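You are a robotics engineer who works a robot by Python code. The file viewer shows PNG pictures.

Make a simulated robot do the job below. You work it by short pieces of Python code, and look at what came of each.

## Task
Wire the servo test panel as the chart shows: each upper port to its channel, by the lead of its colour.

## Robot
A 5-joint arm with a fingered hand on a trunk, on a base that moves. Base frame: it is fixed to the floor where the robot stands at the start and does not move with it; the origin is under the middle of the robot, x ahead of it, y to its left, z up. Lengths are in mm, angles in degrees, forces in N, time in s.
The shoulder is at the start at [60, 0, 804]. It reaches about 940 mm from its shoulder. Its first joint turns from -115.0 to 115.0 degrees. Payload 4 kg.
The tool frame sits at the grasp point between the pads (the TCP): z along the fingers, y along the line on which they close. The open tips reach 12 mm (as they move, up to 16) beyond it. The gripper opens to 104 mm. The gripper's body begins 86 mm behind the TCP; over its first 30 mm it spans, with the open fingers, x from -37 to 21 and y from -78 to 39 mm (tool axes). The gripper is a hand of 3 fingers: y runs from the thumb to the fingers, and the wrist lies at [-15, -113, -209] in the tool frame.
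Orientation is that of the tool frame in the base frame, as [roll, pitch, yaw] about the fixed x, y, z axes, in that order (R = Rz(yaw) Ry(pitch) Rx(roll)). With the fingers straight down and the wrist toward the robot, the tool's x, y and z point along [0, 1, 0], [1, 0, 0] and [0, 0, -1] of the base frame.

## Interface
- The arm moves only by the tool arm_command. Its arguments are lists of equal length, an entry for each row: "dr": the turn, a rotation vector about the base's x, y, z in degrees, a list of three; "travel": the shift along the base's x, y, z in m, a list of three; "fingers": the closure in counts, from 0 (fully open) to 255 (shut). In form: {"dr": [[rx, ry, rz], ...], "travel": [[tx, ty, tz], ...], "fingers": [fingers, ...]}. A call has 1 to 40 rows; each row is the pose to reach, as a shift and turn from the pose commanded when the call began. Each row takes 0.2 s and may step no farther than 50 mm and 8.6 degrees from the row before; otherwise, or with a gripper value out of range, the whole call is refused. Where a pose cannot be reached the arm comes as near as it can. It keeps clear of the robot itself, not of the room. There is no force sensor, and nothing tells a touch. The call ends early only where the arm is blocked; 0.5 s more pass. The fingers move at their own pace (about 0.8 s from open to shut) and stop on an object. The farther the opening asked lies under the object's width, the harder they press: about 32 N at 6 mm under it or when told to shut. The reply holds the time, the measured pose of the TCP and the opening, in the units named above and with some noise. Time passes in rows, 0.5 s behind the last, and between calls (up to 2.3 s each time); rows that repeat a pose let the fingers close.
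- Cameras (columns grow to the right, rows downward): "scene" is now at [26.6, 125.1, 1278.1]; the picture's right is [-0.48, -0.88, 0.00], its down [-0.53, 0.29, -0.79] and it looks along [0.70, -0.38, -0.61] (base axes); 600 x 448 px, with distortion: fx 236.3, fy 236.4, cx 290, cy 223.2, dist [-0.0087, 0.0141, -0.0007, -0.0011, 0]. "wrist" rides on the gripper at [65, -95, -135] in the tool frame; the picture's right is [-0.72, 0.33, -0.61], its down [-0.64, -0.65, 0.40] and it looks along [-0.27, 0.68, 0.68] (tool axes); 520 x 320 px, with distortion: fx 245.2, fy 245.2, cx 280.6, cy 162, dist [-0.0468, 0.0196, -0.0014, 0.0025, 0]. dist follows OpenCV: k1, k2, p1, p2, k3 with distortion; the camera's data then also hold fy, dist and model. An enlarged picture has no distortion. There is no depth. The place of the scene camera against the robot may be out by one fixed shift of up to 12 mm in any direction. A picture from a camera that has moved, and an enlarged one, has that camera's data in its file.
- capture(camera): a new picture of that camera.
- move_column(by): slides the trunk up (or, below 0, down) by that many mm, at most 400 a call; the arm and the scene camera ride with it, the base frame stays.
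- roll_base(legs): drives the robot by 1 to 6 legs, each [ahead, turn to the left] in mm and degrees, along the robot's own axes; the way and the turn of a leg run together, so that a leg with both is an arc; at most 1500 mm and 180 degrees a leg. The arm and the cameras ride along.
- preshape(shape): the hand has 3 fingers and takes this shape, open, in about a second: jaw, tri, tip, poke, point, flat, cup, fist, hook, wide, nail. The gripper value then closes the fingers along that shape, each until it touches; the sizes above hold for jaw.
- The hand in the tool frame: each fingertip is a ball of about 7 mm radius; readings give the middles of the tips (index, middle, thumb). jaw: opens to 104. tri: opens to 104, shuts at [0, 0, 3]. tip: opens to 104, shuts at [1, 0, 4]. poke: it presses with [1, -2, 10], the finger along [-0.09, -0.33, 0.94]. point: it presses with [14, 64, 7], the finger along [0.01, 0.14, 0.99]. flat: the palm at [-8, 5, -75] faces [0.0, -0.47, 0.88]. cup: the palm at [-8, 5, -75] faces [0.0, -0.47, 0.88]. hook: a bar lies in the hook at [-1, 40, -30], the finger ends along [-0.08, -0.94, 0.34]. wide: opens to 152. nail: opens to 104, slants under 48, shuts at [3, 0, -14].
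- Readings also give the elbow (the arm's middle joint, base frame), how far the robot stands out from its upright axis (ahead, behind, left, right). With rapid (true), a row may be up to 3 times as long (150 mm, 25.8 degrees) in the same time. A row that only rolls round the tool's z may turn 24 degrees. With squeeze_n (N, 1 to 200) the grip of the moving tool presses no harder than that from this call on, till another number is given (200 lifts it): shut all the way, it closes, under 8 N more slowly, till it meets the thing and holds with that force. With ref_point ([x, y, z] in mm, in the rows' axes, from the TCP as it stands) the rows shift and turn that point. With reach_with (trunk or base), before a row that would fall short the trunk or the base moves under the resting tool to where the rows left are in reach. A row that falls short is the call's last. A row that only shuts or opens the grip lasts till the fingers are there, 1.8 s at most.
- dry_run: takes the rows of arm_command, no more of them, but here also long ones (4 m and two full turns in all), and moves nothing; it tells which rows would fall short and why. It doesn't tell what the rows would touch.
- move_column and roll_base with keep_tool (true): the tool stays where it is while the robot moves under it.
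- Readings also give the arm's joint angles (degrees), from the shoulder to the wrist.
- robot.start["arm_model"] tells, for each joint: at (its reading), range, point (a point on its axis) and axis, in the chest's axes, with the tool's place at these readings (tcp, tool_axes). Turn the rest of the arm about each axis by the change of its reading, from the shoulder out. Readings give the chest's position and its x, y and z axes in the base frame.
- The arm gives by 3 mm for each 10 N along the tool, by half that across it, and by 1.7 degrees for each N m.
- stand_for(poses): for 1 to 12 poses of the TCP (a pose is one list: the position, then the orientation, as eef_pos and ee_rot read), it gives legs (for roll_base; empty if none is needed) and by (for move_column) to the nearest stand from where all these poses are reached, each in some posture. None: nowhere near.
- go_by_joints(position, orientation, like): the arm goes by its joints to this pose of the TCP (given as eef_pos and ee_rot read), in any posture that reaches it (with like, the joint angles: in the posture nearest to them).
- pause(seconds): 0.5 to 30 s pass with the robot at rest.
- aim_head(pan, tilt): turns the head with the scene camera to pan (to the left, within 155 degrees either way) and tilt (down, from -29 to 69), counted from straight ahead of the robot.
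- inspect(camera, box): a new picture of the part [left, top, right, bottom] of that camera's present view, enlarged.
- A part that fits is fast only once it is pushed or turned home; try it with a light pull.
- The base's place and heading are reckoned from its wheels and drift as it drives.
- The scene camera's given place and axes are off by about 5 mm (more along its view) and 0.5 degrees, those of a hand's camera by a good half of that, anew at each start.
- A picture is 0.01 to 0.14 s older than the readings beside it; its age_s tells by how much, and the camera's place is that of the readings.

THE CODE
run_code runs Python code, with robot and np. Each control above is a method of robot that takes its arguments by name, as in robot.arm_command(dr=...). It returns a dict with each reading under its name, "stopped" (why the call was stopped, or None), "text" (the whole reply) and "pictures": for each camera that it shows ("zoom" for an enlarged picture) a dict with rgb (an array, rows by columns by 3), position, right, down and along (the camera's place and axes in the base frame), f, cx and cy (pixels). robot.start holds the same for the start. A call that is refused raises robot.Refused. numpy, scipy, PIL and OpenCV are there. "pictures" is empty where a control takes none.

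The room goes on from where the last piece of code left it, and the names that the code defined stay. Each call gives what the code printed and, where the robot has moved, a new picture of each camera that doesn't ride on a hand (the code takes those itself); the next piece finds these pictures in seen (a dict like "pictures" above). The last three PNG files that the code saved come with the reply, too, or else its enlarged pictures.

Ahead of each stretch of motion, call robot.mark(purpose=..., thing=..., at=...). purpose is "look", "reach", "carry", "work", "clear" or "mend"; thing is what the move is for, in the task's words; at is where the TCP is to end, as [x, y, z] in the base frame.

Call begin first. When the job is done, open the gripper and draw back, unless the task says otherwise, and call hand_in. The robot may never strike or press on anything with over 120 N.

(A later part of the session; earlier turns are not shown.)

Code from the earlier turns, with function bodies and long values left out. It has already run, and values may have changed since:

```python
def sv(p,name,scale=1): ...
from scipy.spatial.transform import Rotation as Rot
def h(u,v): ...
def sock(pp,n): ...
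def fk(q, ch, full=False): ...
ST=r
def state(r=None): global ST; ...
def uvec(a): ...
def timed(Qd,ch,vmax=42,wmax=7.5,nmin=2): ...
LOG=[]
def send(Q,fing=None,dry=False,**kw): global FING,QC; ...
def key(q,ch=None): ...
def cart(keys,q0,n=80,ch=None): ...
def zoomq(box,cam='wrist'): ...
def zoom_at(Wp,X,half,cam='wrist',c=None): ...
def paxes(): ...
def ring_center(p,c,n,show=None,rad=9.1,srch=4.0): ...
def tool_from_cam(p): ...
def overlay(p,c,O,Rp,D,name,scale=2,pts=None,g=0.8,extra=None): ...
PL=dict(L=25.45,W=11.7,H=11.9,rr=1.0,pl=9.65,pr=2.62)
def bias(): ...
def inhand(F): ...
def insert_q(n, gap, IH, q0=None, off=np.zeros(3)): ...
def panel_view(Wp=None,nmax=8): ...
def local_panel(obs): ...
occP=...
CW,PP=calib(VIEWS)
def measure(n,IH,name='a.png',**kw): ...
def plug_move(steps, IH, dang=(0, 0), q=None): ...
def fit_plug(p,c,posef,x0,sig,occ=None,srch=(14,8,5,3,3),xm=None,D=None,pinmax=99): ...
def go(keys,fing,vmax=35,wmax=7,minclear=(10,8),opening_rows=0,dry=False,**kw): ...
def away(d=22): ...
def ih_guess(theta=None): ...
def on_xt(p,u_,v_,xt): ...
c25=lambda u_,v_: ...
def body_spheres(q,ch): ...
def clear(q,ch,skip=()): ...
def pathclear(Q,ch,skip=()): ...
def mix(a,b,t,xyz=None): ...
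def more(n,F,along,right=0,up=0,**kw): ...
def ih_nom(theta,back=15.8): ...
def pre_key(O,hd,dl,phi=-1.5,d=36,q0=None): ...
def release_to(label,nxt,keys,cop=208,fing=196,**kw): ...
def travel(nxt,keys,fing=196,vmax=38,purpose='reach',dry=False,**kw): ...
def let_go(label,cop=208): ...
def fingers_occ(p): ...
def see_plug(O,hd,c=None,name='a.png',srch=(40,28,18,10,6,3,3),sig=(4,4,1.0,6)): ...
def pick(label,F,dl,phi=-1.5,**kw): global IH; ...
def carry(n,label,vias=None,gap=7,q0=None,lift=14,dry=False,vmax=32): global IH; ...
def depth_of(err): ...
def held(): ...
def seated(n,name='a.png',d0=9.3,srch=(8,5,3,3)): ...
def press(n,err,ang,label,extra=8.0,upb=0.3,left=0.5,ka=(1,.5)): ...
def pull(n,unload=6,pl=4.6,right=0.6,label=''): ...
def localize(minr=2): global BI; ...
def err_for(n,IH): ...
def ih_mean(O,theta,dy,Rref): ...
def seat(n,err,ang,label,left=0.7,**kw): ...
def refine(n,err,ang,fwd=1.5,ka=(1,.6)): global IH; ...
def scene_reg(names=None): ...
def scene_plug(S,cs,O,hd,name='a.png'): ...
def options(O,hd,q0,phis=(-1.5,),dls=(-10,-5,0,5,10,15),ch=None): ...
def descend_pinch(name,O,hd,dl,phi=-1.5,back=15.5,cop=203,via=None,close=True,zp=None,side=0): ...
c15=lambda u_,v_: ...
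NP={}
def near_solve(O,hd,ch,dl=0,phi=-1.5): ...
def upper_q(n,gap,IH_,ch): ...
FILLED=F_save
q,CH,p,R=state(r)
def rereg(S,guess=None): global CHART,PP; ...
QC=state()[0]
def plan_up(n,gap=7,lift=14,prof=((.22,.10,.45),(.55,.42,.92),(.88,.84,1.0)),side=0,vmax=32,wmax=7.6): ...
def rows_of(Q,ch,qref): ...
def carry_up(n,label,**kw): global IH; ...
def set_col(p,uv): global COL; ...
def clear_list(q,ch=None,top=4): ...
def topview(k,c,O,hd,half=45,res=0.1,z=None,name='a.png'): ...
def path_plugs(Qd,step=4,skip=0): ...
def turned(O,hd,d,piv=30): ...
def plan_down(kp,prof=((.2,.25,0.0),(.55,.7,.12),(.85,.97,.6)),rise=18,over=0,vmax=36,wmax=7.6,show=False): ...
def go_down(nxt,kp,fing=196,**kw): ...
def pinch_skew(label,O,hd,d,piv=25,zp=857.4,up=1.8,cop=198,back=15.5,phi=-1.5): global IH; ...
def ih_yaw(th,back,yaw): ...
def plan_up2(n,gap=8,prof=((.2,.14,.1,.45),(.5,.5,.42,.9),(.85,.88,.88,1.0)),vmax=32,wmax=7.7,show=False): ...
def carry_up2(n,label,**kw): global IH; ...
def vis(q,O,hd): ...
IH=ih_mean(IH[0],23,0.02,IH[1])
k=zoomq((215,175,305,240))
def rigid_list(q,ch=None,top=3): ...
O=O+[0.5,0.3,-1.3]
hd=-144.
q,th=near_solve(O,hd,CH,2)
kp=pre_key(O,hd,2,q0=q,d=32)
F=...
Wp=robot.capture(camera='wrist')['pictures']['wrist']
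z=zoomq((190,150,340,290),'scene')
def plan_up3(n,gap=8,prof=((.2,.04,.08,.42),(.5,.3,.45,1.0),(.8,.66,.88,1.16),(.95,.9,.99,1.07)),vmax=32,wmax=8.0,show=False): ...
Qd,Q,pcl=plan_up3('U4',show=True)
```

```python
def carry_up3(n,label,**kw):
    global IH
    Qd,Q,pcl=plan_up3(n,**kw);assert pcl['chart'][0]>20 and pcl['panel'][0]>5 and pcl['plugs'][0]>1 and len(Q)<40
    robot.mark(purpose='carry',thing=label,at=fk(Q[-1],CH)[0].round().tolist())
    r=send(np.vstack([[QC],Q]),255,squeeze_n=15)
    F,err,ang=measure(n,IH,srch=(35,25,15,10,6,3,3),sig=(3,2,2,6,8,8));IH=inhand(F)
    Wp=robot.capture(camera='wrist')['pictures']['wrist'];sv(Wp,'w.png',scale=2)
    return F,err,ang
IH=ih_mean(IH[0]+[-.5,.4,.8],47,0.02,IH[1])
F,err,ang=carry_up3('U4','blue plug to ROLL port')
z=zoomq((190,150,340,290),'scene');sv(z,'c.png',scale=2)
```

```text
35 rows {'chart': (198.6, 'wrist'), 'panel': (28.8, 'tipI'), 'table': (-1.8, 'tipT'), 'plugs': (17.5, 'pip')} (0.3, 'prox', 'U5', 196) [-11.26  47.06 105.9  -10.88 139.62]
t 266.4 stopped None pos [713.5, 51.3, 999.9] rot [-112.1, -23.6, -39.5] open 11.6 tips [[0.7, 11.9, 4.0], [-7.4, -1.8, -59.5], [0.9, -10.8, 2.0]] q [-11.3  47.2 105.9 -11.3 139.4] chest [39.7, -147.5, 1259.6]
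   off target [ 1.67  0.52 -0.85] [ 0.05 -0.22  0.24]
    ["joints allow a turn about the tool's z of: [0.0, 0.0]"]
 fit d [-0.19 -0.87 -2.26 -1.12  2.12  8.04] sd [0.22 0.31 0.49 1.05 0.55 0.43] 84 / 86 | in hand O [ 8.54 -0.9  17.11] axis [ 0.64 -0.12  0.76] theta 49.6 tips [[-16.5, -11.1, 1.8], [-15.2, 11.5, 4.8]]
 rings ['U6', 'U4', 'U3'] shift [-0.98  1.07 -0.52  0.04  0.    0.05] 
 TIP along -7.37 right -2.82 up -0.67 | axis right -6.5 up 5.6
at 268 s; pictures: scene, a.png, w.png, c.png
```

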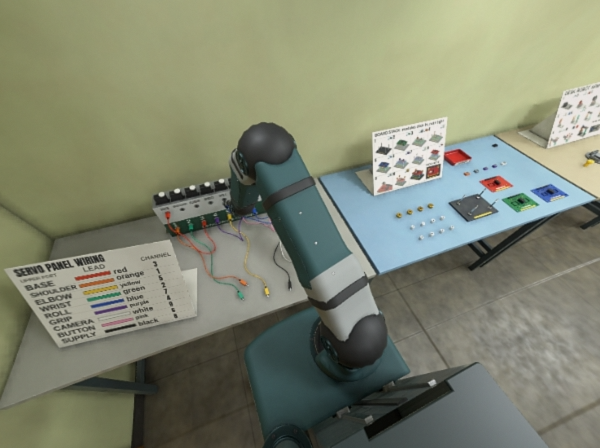

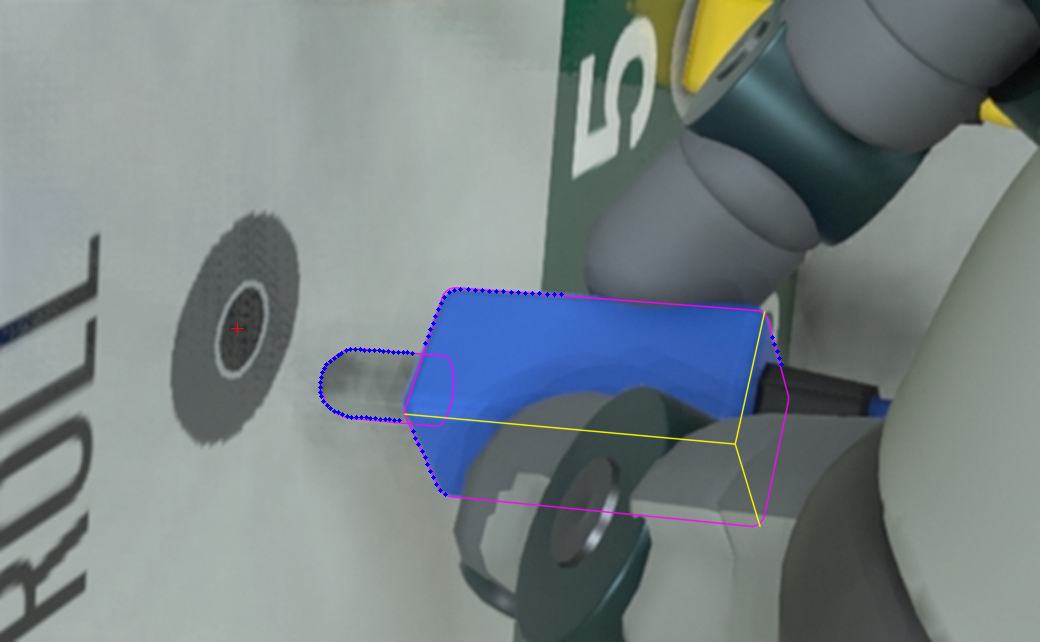

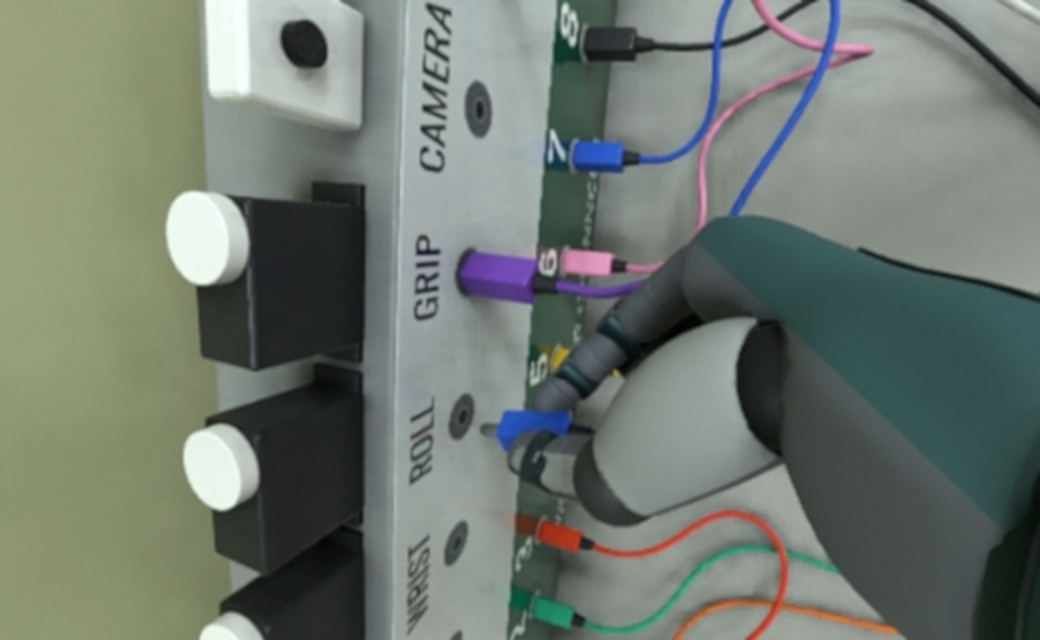

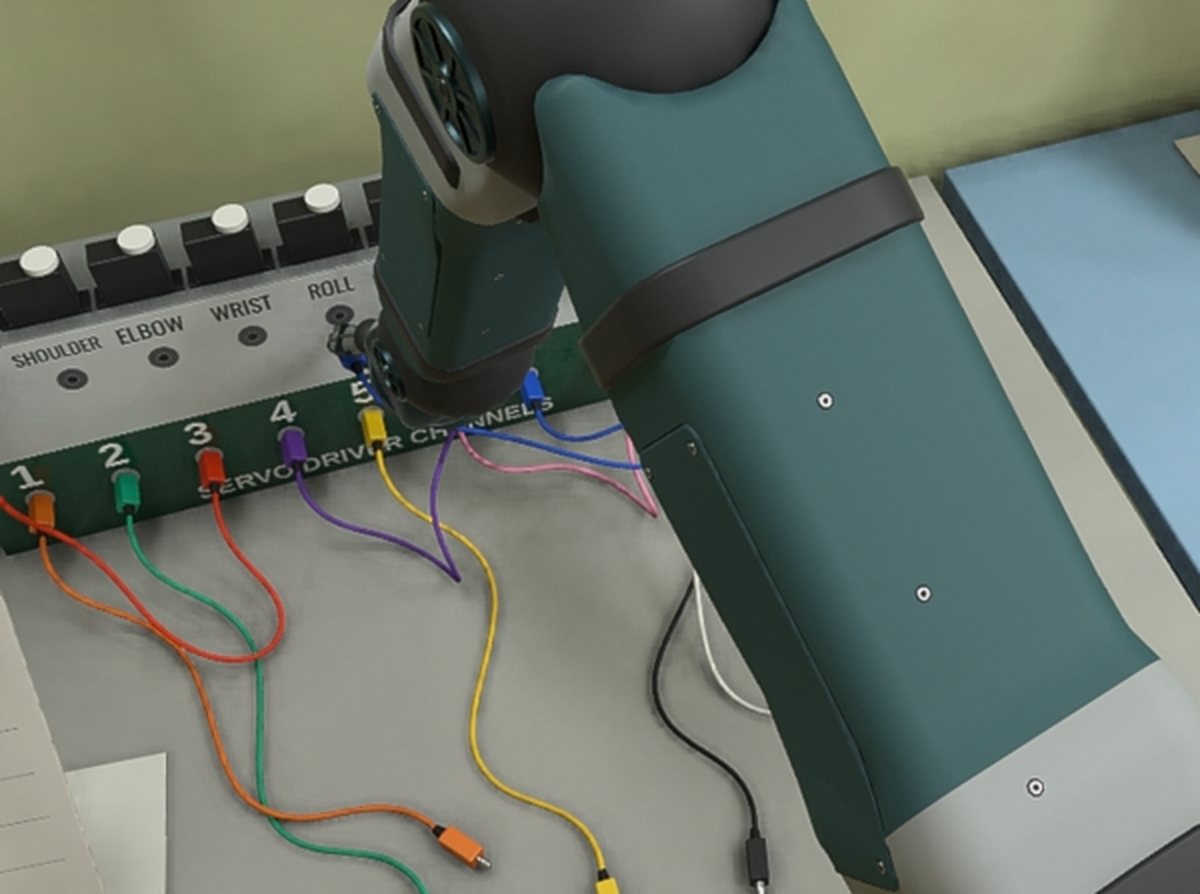

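```python
robot.mark(purpose='carry',thing='blue plug to ROLL port',at=(fk(QC,CH)[0]+[2,-1,2]).round().tolist())
u,e1,e2=paxes()
Qa=plug_move([(1.0,-err[1]*.5,(0.3-err[2])*.5)],IH,dang=(-ang[0]*.45,-ang[1]*.4))
Qb=plug_move([(2.0,-err[1],0.3-err[2])],IH,dang=(-ang[0]*.9,-ang[1]*.8))
print(QC,Qb[0],rigid_list(Qb[0]))
Qd=np.array([QC+(Qb[0]-QC)*t for t in (.25,.6,.87,1)])
r=send(Qd,255)
F,err,ang=measure('U4',IH,srch=(14,8,5,3,3),sig=(3,1,1.5,4,4,4));IH=inhand(F)
```

```text
[-11.26  47.06 105.9  -10.88 139.62] [-11.65  46.33 103.85  -4.38 147.12] [(24.6, 'midI', 'U5'), (24.6, 'pip', 'U5'), (27.5, 'dip', 'U5')]
t 269.7 stopped None pos [714.6, 51.3, 1004.7] rot [-113.3, -18.0, -44.6] open 11.6 tips [[0.7, 11.9, 4.0], [-7.4, -1.8, -59.5], [0.2, -11.2, 2.0]] q [-11.6  46.3 104.   -4.6 146.7] chest [39.7, -147.6, 1259.6]
   off target [1.1  0.6  0.97] [-0.19 -0.15  0.4 ]
    ["joints allow a turn about the tool's z of: [0.0, 0.0]"]
 fit d [-0.21 -0.38 -0.81  1.46  5.04  1.47] sd [0.21 0.35 0.51 1.32 0.49 0.41] 78 / 81 | in hand O [ 6.76 -0.74 18.29] axis [ 0.57 -0.14  0.81] theta 54.8 tips [[-16.8, -10.6, 2.7], [-15.5, 12.5, 4.7]]
 rings ['U6', 'U4', 'U3'] shift [-0.01 -0.32 -0.13 -0.03 -0.   -0.03] 
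 TIP along -6.53 right -2.07 up 0.68 | axis right -5.7 up -0.3
at 270 s; pictures: scene, a.png
```

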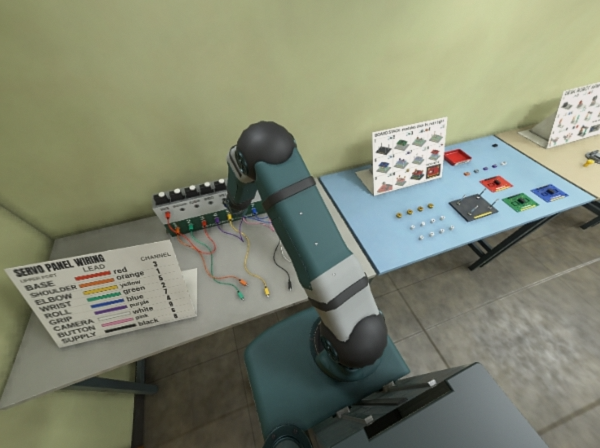

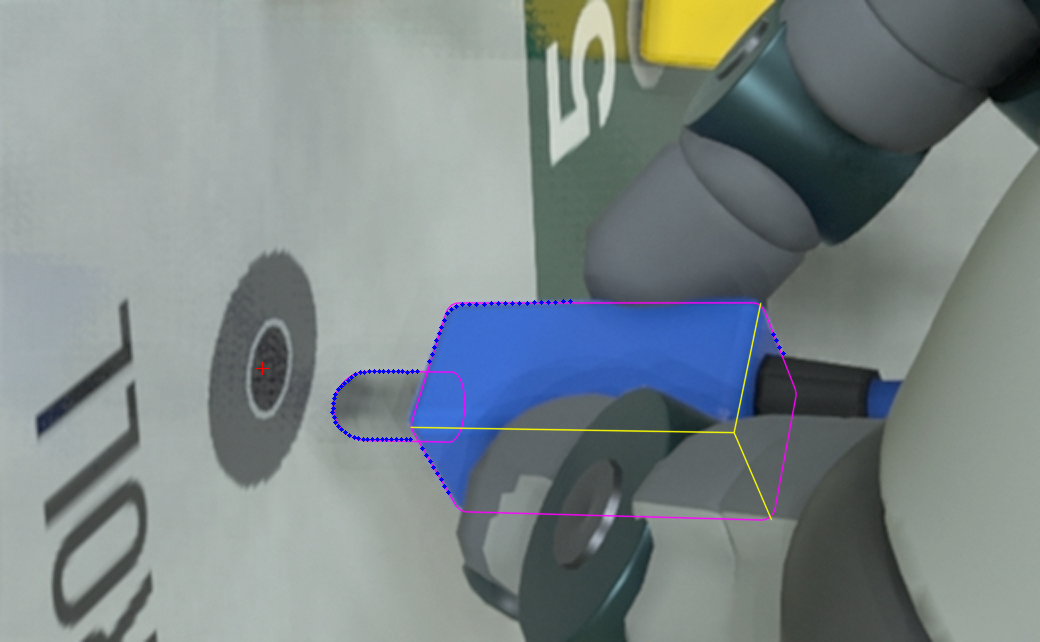

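```python
F,err,ang=measure('U4',IH,srch=(14,8,5,3,3),sig=(3,1,1.5,4,4,4));IH=inhand(F)
def press_piv(n,err,ang,label,extra=8.0,upb=0.3,left=0.5,arm=25.5):
    gap=-err[0];tot=gap+9.4+extra
    st=[gap*.45,gap*.8,gap+1]+list(np.linspace(gap+1,tot,8)[1:])
    robot.mark(purpose='work',thing=label,at=(fk(QC,CH)[0]+[tot,0,0]).round().tolist())
    dr_,du_=arm*np.radians(ang[0]),arm*np.radians(ang[1])
    steps=[]
    for a_ in st:
        w=np.clip((a_-gap-2.5)/6.5,0,1);w2=np.clip((a_-gap-4)/8,0,1)
        steps.append((a_,-err[1]+w*dr_-left*w2,upb-err[2]+w*du_))
    send(plug_move(steps,IH),255)
    return seated(n,'b.png')
if abs(ang[0])<8.5 and abs(ang[1])<4:
    F=press_piv('U4',err,ang,'blue plug into ROLL port')
```

```text
fit d [ 0.03 -0.41 -0.7   1.63  3.85  0.53] sd [0.27 0.41 0.54 1.53 0.46 0.43] 74 / 76 | in hand O [ 5.4  -0.39 19.3 ] axis [ 0.51 -0.14  0.85] theta 58.7 tips [[-17.1, -10.1, 3.6], [-15.7, 13.0, 5.0]]
 rings ['U6', 'U4', 'U3'] shift [-0.88 -0.87  0.99 -0.01 -0.    0.14] 
 TIP along -5.90 right -4.64 up -1.99 | axis right -9.3 up -1.8
at 274 s; pictures: a.png
```

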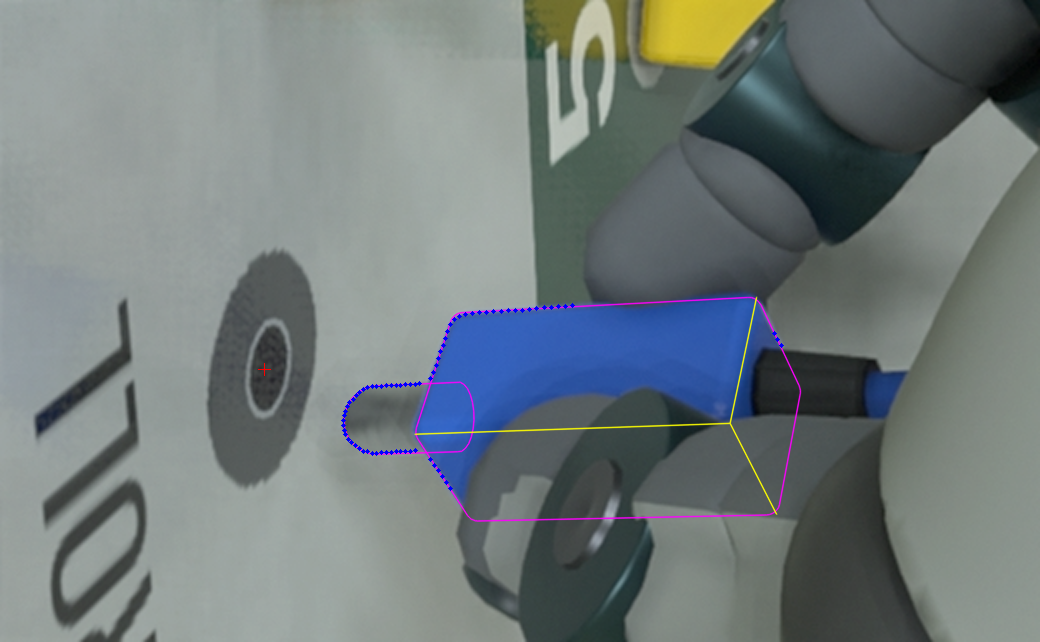

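```python
import time
def anchor(p,ref):
    for k_ in ('position','right','down','along'): p[k_]=ref[k_]
    return p
def socket_in_tool(n,names):
    Wp=robot.capture(camera='wrist')['pictures']['wrist'];zs=[(m,zoom_at(Wp,sock(PP,m),16)) for m in names];obs=[]
    for m,z_ in zs:
        if z_ is None: continue
        anchor(z_,Wp);rc=ring_center(z_,CW,m,srch=5)
        if rc is not None: obs.append((z_,m,*rc[0]))
    sk,s=local_panel(obs);pt,Rt=tool_from_cam(Wp);print(' rings',[o[1] for o in obs],s.x)
    p,R=fk(QC,CH)
    return p+R@(Rt.T@(sk(n)-pt))          # the socket in the model's frame of the commanded pose
def quick_fit(IH,srch=(10,6,3,3)):
    k=zoomq((215,175,305,240));t=time.time();pt,Rt=tool_from_cam(k)
    def pose(x):
        Rr=Rot.from_rotvec(np.radians(x[3:])).as_matrix()
        return pt+Rt@(IH[0]+IH[1]@(x[:3]+(np.eye(3)-Rr)@[-15,0,0])),Rt@IH[1]@Rr
    F=fit_plug(k,CW,pose,np.zeros(6),np.array([1,.4,.6,2,6,2.]),occP,srch=tuple(s_*.75 for s_ in srch));F['pic']=k
    return F,inhand(F),t
def tip_err(SK,IH):
    u,e1,e2=paxes();p,R=fk(QC,CH);ax=R@IH[1][:,0];d=p+R@IH[0]+PL['pl']*ax-SK
    return np.array([d@u,d@e1,-d@e2]),np.degrees([ax@e1,-ax@e2])
SK=socket_in_tool('U4',['U6','U4','U3'])
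F,IH,t0=quick_fit(IH,(18,10,6,3,3));err,ang=tip_err(SK,IH);print(err,ang,F['inl'],F['n'],'fit took',time.time()-t0)
gap=-err[0]
if F['inl']>0.8*F['n'] and abs(ang[0])<17:
    robot.mark(purpose='work',thing='blue plug into ROLL port',at=(fk(QC,CH)[0]+[gap+9,0,0]).round().tolist())
    tr_=0.6
    r=send(plug_move([((gap-1)*w,(tr_-err[1])*w2,(0.4-err[2])*w2) for w,w2 in ((.4,.6),(.8,1),(1,1))],IH),255)
    F,IH,t0=quick_fit(IH);err,ang=tip_err(SK,IH);print(err,ang,F['inl'],F['n'])
    if np.hypot(err[1],err[2])<2.2 and F['inl']>0.8*F['n']:
        gap=-err[0]
        r=send(plug_move([(gap*.5,0.4-err[1],0.3-err[2]),(gap+1.5,0.4-err[1],0.3-err[2]),(gap+3.2,0.0-err[1],0.3-err[2])],IH),255)
        F,IH,t0=quick_fit(IH);err,ang=tip_err(SK,IH);print(err,ang,F['inl'],F['n'])
overlay(F['pic'],CW,F['O'],F['R'],PL,'a.png',pts=F['pts'])
```

```text
rings ['U6', 'U4', 'U3'] [-0.89 -0.88  1.01 -0.02 -0.    0.14]
[-6.08 -5.51 -2.45] [-10.63  -2.86] 69 72 fit took 0.1884782314300537
t 277.4 stopped None pos [720.4, 47.2, 1007.3] rot [-113.7, -18.1, -44.9] open 11.5 tips [[0.7, 11.9, 4.0], [-7.4, -1.8, -59.5], [0.2, -11.2, 2.0]] q [-11.   46.3 103.   -3.4 146.3] chest [39.8, -147.6, 1259.6]
   off target [1.59 2.36 0.69] [-0.06  0.16 -0.05]
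    ["joints allow a turn about the tool's z of: [0.0, 0.0]"]
[-1.06  0.46  0.54] [-10.81  -2.45] 63 73
t 278.9 stopped None pos [724.7, 47.1, 1007.4] rot [-113.7, -18.1, -45.0] open 12.6 tips [[1.4, 12.4, 3.3], [-7.4, -1.8, -59.5], [0.2, -10.0, 2.3]] q [-10.9  46.7 102.3  -3.  146.3] chest [40.2, -146.1, 1259.2]
   off target [1.65 1.63 1.02] [-0.02  0.16 -0.15]
    ["joints allow a turn about the tool's z of: [0.0, 0.0]"]
[ 2.46 -1.35 -1.14] [-14.27  -5.82] 48 65
at 279 s; pictures: scene, a.png
```

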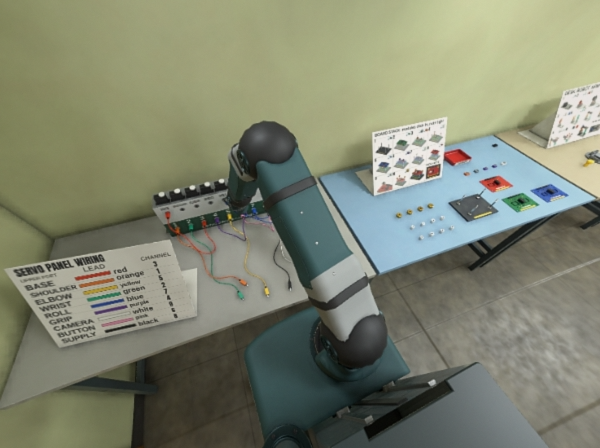

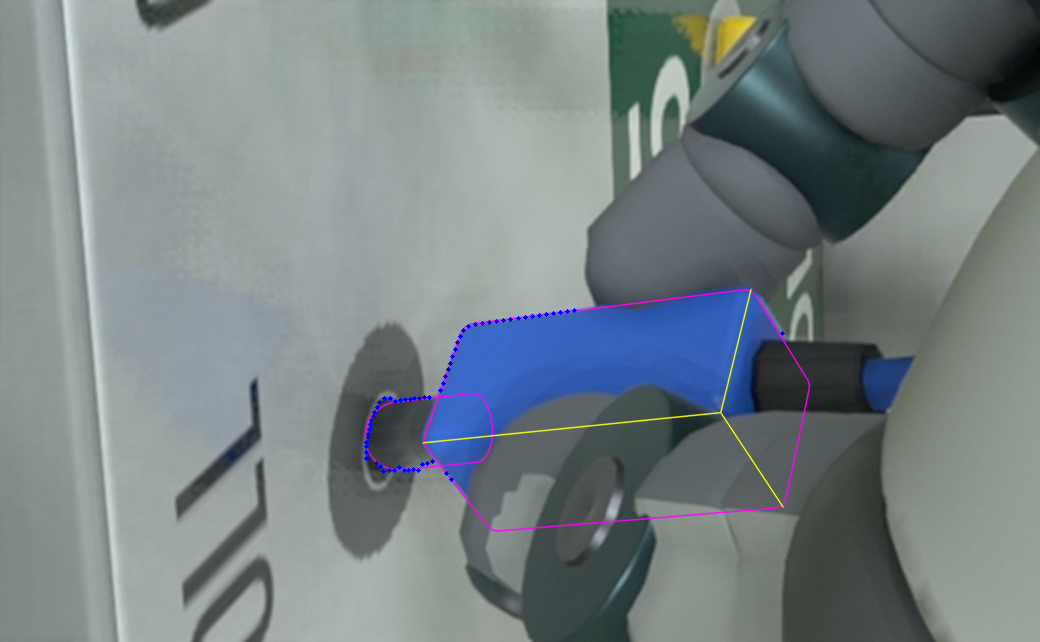

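```python
r=send(plug_move([(0.4,-1.6,-0.4),(1.0,-3.3,-0.8),(2.0,-4.7,-1.1),(3.4,-5.1,-1.1)],IH),255)
best=None
for dth in (0,-6,-12,-16):
    d=Rot.from_rotvec([0,np.radians(dth),0]).as_matrix();g=(IH[0]+IH[1]@((np.eye(3)-d)@[-16,0,0]),IH[1]@d)
    k=zoomq((215,175,305,240)) if best is None else k
    pt,Rt=tool_from_cam(k)
    def pose(x):
        Rr=Rot.from_rotvec(np.radians(x[3:])).as_matrix()
        return pt+Rt@(g[0]+g[1]@(x[:3]+(np.eye(3)-Rr)@[-15,0,0])),Rt@g[1]@Rr
    F_=fit_plug(k,CW,pose,np.zeros(6),np.array([1.5,.6,1,3,5,4.]),occP,srch=(12,8,5,3,2.2),pinmax=0);F_['pic']=k
    print(dth,F_['inl'],F_['n'],tip_err(SK,inhand(F_)))
    if best is None or F_['inl']>best['inl']: best=F_
overlay(k,CW,best['O'],best['R'],PL,'a.png',pts=best['pts']);sv(k,'b.png',scale=2)
```

```text
t 279.9 stopped None pos [723.9, 49.7, 1005.6] rot [-113.6, -17.9, -44.9] open 11.1 tips [[1.4, 11.9, 4.2], [-7.4, -1.8, -59.5], [0.4, -8.2, 2.4]] q [-11.2  47.1 101.5  -2.5 146.6] chest [39.4, -146.5, 1259.4]
   off target [-2.34 -0.98  0.34] [-0.09  0.16  0.01]
    ["joints allow a turn about the tool's z of: [0.0, 0.0]"]
0 41 41 (array([ 5.77, -3.03, -0.62]), array([-10.17,  -2.63]))
-6 42 42 (array([ 5.8 , -2.85, -0.44]), array([-9.53, -2.23]))
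-12 41 41 (array([ 5.92, -2.84, -0.63]), array([-9.13, -2.18]))
-16 42 42 (array([ 5.8 , -2.66, -0.18]), array([-9.02, -1.76]))
at 280 s; pictures: scene, a.png, b.png
```

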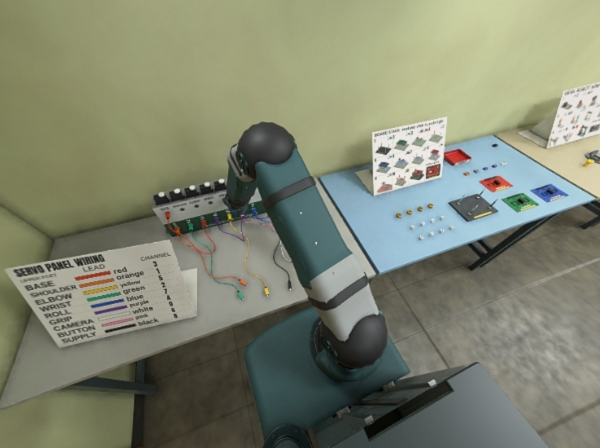

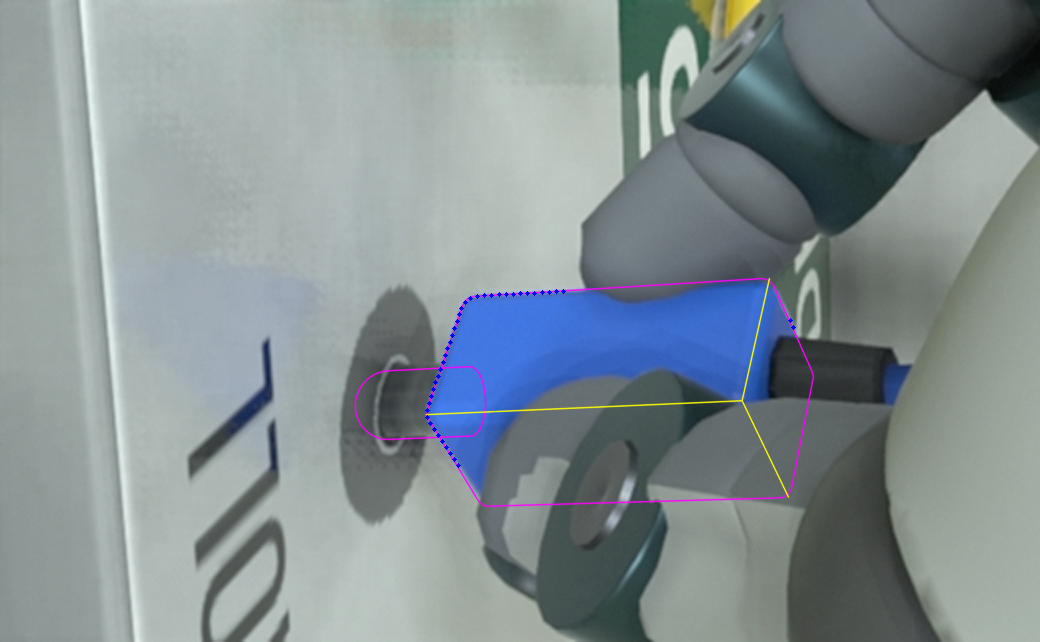

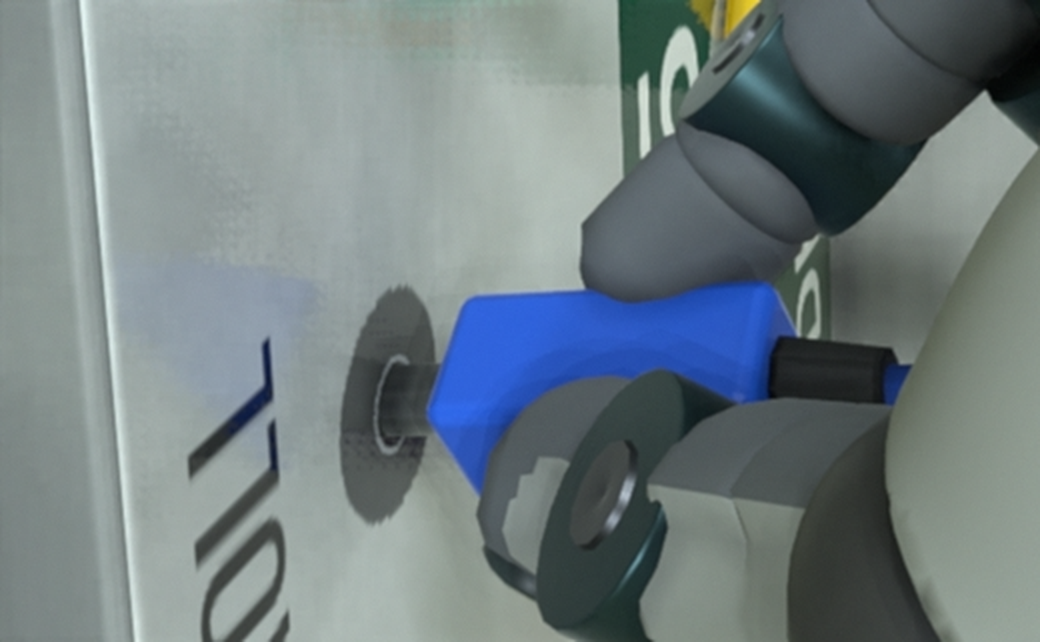

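```python
IH=inhand(best)
def look_in(n,names,IH,name='a.png'):
    SK=socket_in_tool(n,names);k=zoomq((215,175,305,240));pt,Rt=tool_from_cam(k);best=None
    for dth in (0,-5,-10):
        d=Rot.from_rotvec([0,np.radians(dth),0]).as_matrix();g=(IH[0]+IH[1]@((np.eye(3)-d)@[-16,0,0]),IH[1]@d)
        def pose(x):
            Rr=Rot.from_rotvec(np.radians(x[3:])).as_matrix()
            return pt+Rt@(g[0]+g[1]@(x[:3]+(np.eye(3)-Rr)@[-15,0,0])),Rt@g[1]@Rr
        F_=fit_plug(k,CW,pose,np.zeros(6),np.array([1.5,.8,1,6,5,4.]),occP,srch=(12,8,5,3,2.2),pinmax=0);F_['pic']=k
        if best is None or F_['inl']>best['inl']: best=F_
    I2=inhand(best);err,ang=tip_err(SK,I2);T_=np.array(ST['fingertips'])[[0,2]]
    print(' in socket: tip',err,'axis',ang,best['inl'],best['n'],'fingers in plug frame',np.round((T_-I2[0])@I2[1],1).tolist())
    overlay(k,CW,best['O'],best['R'],PL,name,pts=best['pts'])
    return I2,err,ang
r=send(plug_move([(-1.5,-1.3,0),(-2.2,-2.5,0),(-2.2,-2.7,0)],IH),255)
IH,err,ang=look_in('U4',['U6','U3','U2'],IH)
```

```text
t 280.6 stopped None pos [723.1, 50.9, 1005.9] rot [-113.4, -17.7, -45.2] open 11.0 tips [[1.4, 11.9, 4.2], [-7.4, -1.8, -59.5], [0.4, -8.2, 2.4]] q [-11.5  47.  101.8  -2.9 147.1] chest [40.2, -146.2, 1259.4]
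   off target [-0.84 -2.38  0.65] [-0.01  0.12 -0.22]
    ["joints allow a turn about the tool's z of: [0.0, 0.0]"]
 rings ['U6', 'U3'] [-0.65  0.53  0.88 -0.02 -0.    0.04]
 in socket: tip [ 2.69 -0.78 -0.36] axis [-6.07 -2.51] 45 45 fingers in plug frame [[-15.4, -9.4, 2.7], [-15.2, 10.8, 3.0]]
at 281 s; pictures: scene, a.png
```

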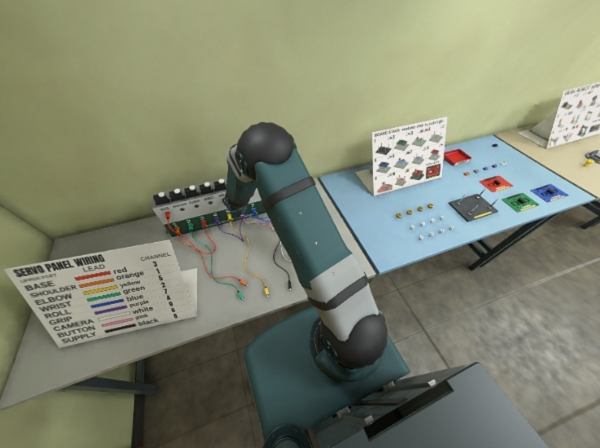

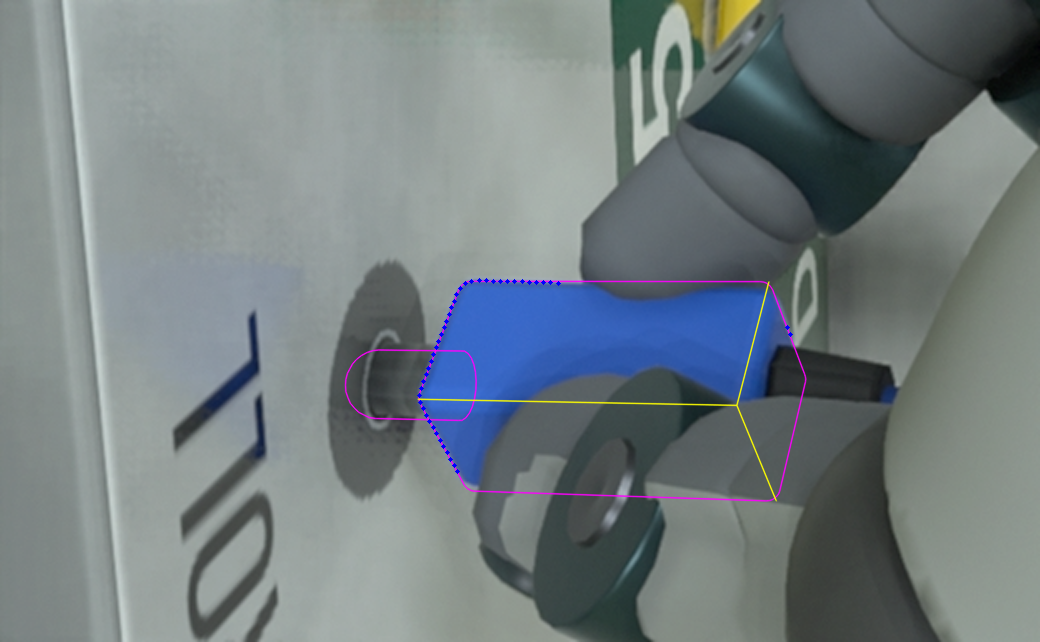

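```python
print(QC,state()[0],bias())
Wp=robot.capture(camera='wrist')['pictures']['wrist'];sv(Wp,'w.png',scale=2)
z=zoomq((215,160,315,250),'scene');sv(z,'c.png',scale=2)
k=zoomq((260,0,520,200));sv(k,'b.png',scale=2)
for Q_,t_ in LOG[-6:]: print(np.round(Q_[-1],2),[l for l in t_.split('\n') if l.startswith(('joint ang','chest ax','robot x'))])
```

```text
[-11.6   47.2  101.45  -2.83 147.08] [-11.5  47.  101.8  -2.9 147.1] (array([-0.64, -1.74,  1.02]), array([-0.08,  0.05, -0.17]))
[-11.26  47.06 105.9  -10.88 139.62] ['joint angles: [-11.3, 47.2, 0.0, 105.9, 0.0, -11.3, 139.4]', 'robot x, y, heading: [34.4, -150.1, 5.0]', 'chest axes: [[0.9959, 0.091, 0.0], [-0.091, 0.9959, -0.0001], [0.0, 0.0001, 1.0]]']
[-11.65  46.33 103.85  -4.38 147.12] ['joint angles: [-11.6, 46.3, 0.0, 104.0, 0.0, -4.6, 146.7]', 'robot x, y, heading: [34.4, -150.1, 5.0]', 'chest axes: [[0.9959, 0.091, 0.0], [-0.091, 0.9959, -0.0001], [-0.0001, 0.0001, 1.0]]']
[-10.97  46.27 103.17  -3.61 146.27] ['joint angles: [-11.0, 46.3, 0.0, 103.0, 0.0, -3.4, 146.3]', 'robot x, y, heading: [34.4, -150.1, 5.0]', 'chest axes: [[0.9959, 0.091, -0.0001], [-0.091, 0.9959, -0.0001], [0.0001, 0.0001, 1.0]]']
[-10.91  46.73 102.19  -3.09 146.2 ] ['joint angles: [-10.9, 46.7, 0.0, 102.3, 0.0, -3.0, 146.3]', 'robot x, y, heading: [34.3, -150.1, 5.0]', 'chest axes: [[0.9959, 0.091, 0.0002], [-0.091, 0.9959, -0.0001], [-0.0002, 0.0001, 1.0]]']
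[-11.3   47.34 101.1   -2.61 146.71] ['joint angles: [-11.2, 47.1, 0.0, 101.5, 0.0, -2.5, 146.6]', 'robot x, y, heading: [34.3, -150.1, 5.0]', 'chest axes: [[0.9959, 0.0908, 0.0007], [-0.0908, 0.9959, 0.0003], [-0.0007, -0.0003, 1.0]]']
[-11.6   47.2  101.45  -2.83 147.08] ['joint angles: [-11.5, 47.0, 0.0, 101.8, 0.0, -2.9, 147.1]', 'robot x, y, heading: [34.4, -150.1, 5.0]', 'chest axes: [[0.9959, 0.0908, 0.0002], [-0.0908, 0.9959, 0.0003], [-0.0002, -0.0003, 1.0]]']
at 281 s; pictures: w.png, c.png, b.png
```

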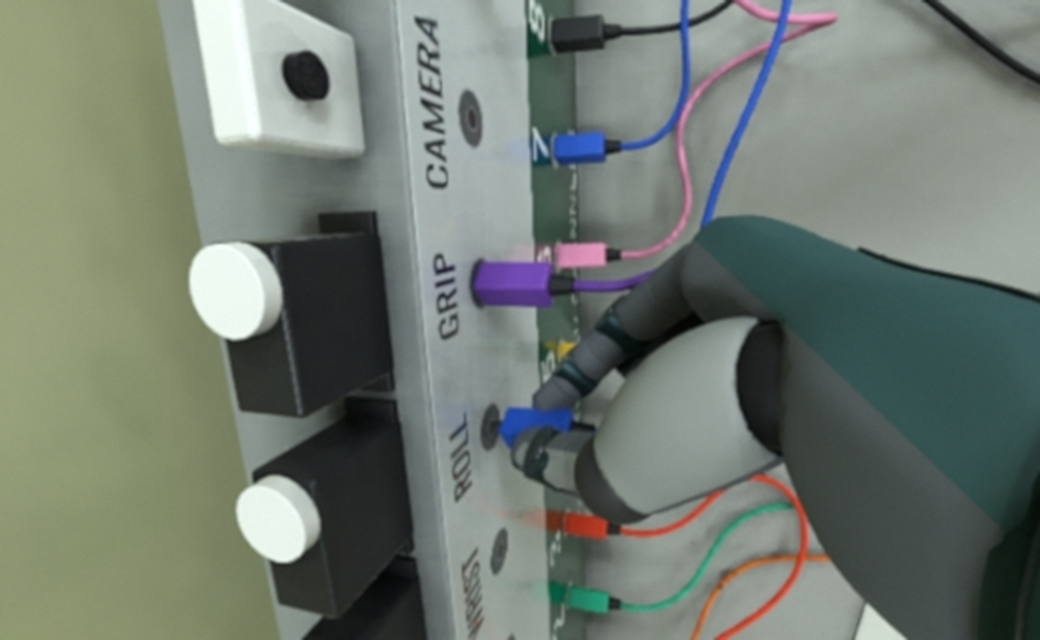

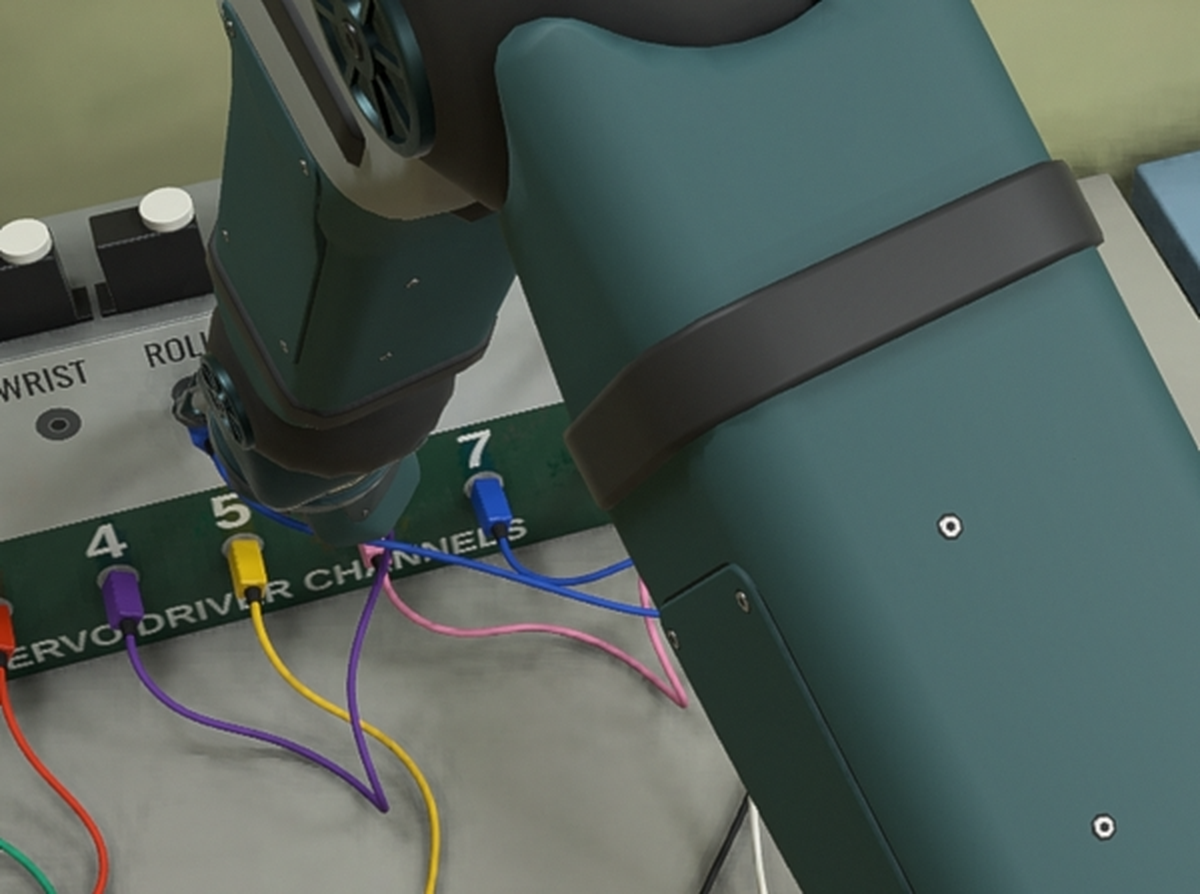

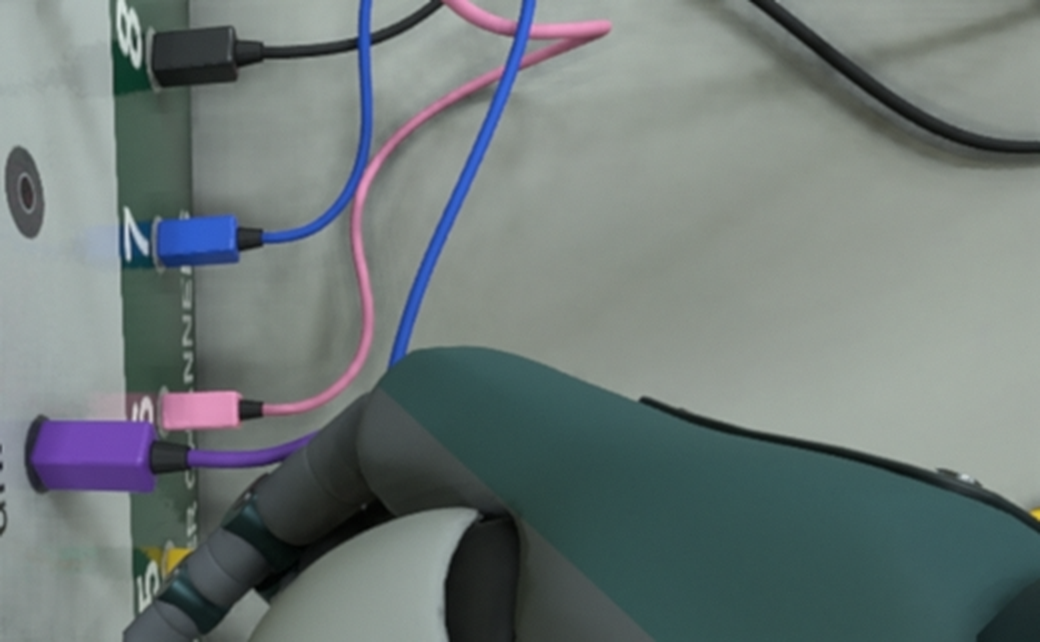

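```python
ec,ac=tip_err(SK,IH);print('commanded tip',ec,ac)
tgt=np.array([3.4,-0.6,0.3]);d=tgt-ec
Qs=[plug_move([tuple(d*w)],IH,dang=(-ac[0]*w*.95,-ac[1]*w*.7))[0] for w in (.2,.5,.8,1.0)]
print(Qs[-1],rigid_list(Qs[-1]))
r=send(Qs,255)
print([l for l in r['text'].split('\n') if l.startswith('chest ax')])
IH,err,ang=look_in('U4',['U6','U3','U2'],IH);print('commanded',tip_err(SK,IH))
```

```text
commanded tip [ 4.35 -3.75 -0.46] [-6.07 -2.51]
[-12.02  47.36 103.4   -7.66 154.87] [(24.1, 'pip', 'U5'), (25.3, 'midI', 'U5'), (27.0, 'prox', 'U5')]
t 281.6 stopped None pos [721.3, 52.4, 1005.7] rot [-108.8, -14.8, -52.3] open 11.0 tips [[1.4, 11.9, 4.2], [-7.4, -1.8, -59.5], [0.4, -8.2, 2.4]] q [-11.9  47.3 103.5  -7.7 154.8] chest [40.2, -146.0, 1259.4]
   off target [-1.19 -0.08  0.74] [-0.04 -0.01 -0.1 ]
    ["joints allow a turn about the tool's z of: [0.0, 0.0]"]
['chest axes: [[0.9958, 0.0911, 0.0002], [-0.0911, 0.9958, 0.0001], [-0.0002, -0.0001, 1.0]]']
 rings ['U6', 'U3'] [-0.47 -1.47  0.78  0.04  0.   -0.07]
 in socket: tip [ 2.91 -0.56 -0.26] axis [-2.15 -2.64] 44 44 fingers in plug frame [[-15.4, -9.5, 2.9], [-15.5, 10.7, 3.3]]
commanded (array([ 3.36, -1.64, -0.52]), array([-2.15, -2.64]))
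at 282 s; pictures: scene, a.png
```

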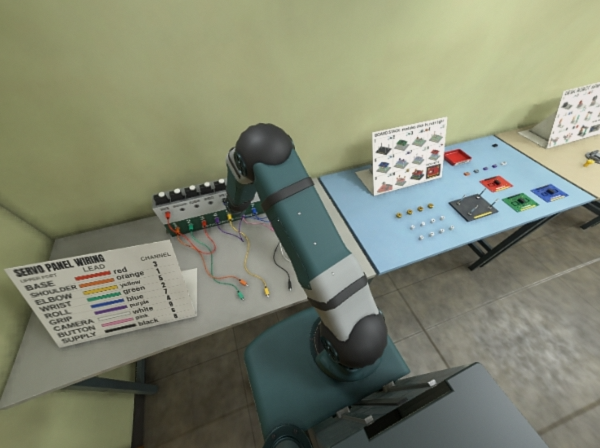

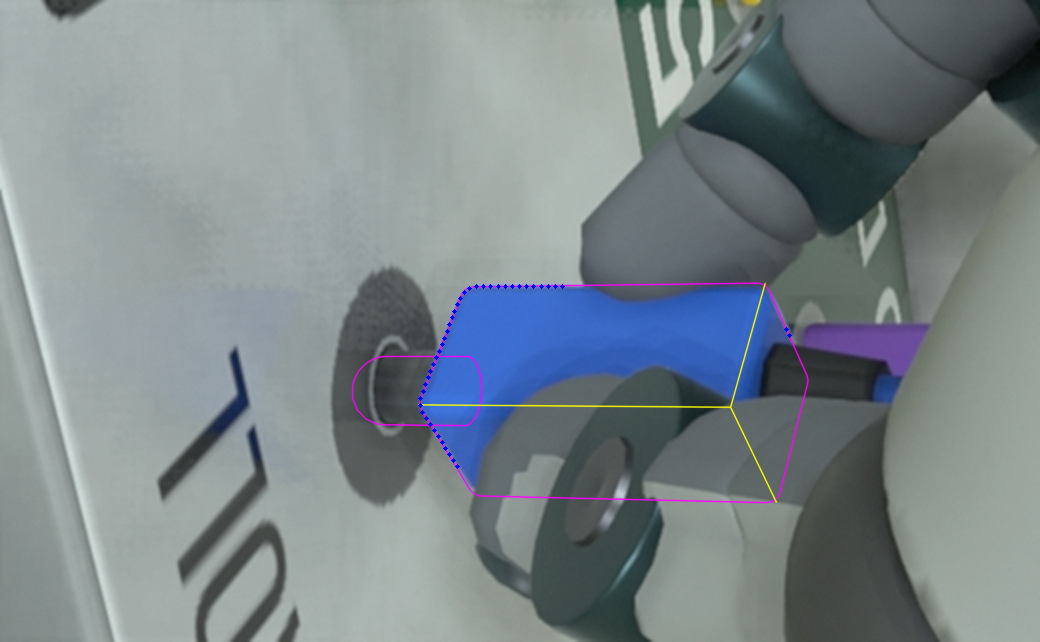

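```python
robot.mark(purpose='work',thing='blue plug into ROLL port',at=(fk(QC,CH)[0]+[14,0,0]).round().tolist())
Qs=[plug_move([(a_,0.3,0.5*min(1,a_/4))],IH,dang=(1.6*min(1,a_/4),1.5*min(1,a_/4)))[0] for a_ in (2,4.4,6.8,9.2,11.6,14)]
r=send(Qs,255)
print([l for l in r['text'].split('\n') if l.startswith('chest ax')])
F=seated('U4','b.png')
```

```text
t 283.1 stopped None pos [731.2, 52.7, 1004.2] rot [-106.9, -14.2, -54.4] open 10.8 tips [[1.4, 11.9, 4.2], [-7.4, -1.8, -59.5], [-1.2, -7.6, 0.5]] q [-11.9  48.7 102.1  -9.2 156.8] chest [37.6, -148.5, 1260.2]
   off target [-5.04 -0.7  -0.46] [-0.09  0.27 -0.07]
    ["joints allow a turn about the tool's z of: [0.0, 0.0]"]
['chest axes: [[0.9958, 0.091, 0.0014], [-0.091, 0.9958, 0.0001], [-0.0014, -0.0002, 1.0]]']
 SEATED U4 depth 9.26 [ 0.05  0.31 -1.23  1.05  1.67] 40 / 40 axis right -1.6 up 1.1 cam bias [-3.85  0.55 -0.74]
at 283 s; pictures: scene, b.png
```

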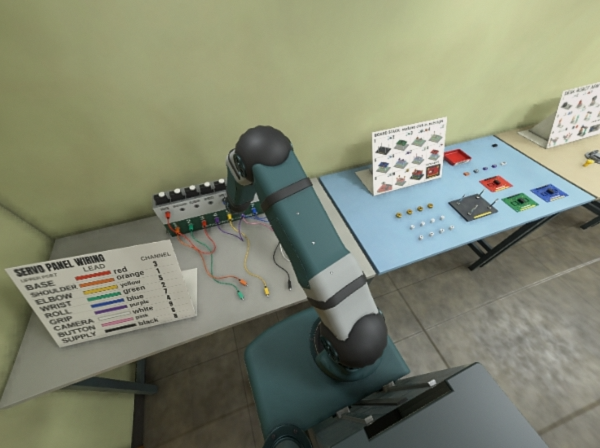

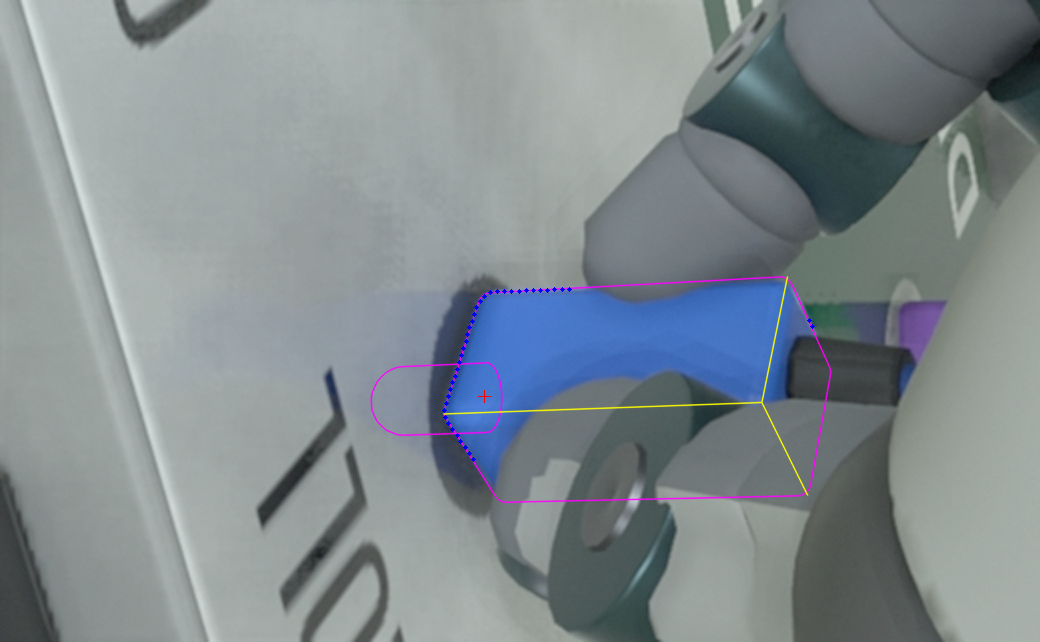

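```python
F=pull('U4',label='blue plug in ROLL port',right=1.3)
Wp=robot.capture(camera='wrist')['pictures']['wrist'];sv(Wp,'w.png',scale=2)
```

```text
t 283.6 stopped None pos [730.9, 51.5, 1004.3] rot [-106.7, -14.2, -54.3] open 10.8 tips [[1.4, 11.9, 4.2], [-7.4, -1.8, -59.5], [-0.7, -8.3, 1.6]] q [-11.9  48.3 102.9  -9.8 156.9] chest [41.0, -146.4, 1259.1]
   off target [ 0.6  -0.36 -0.35] [0.   0.11 0.08]
    ["joints allow a turn about the tool's z of: [0.0, 0.0]"]
t 284.4 stopped None pos [728.8, 53.8, 1004.7] rot [-106.4, -14.2, -54.6] open 11.8 tips [[0.3, 12.6, 3.4], [-8.3, -3.0, -58.5], [0.0, -10.1, 1.1]] q [-12.   48.2 103.4 -10.4 156.9] chest [41.5, -146.5, 1259.1]
   off target [3.1  2.13 0.05] [ 0.08 -0.13 -0.15]
    ["joints allow a turn about the tool's z of: [0.0, 0.0]"]
 SEATED U4 depth 9.18 [-0.05  0.29 -1.95  0.46 -0.6 ] 49 / 49 axis right -0.2 up -0.7 cam bias [3.69 1.55 0.4 ]
at 284 s; pictures: scene, a.png, w.png
```

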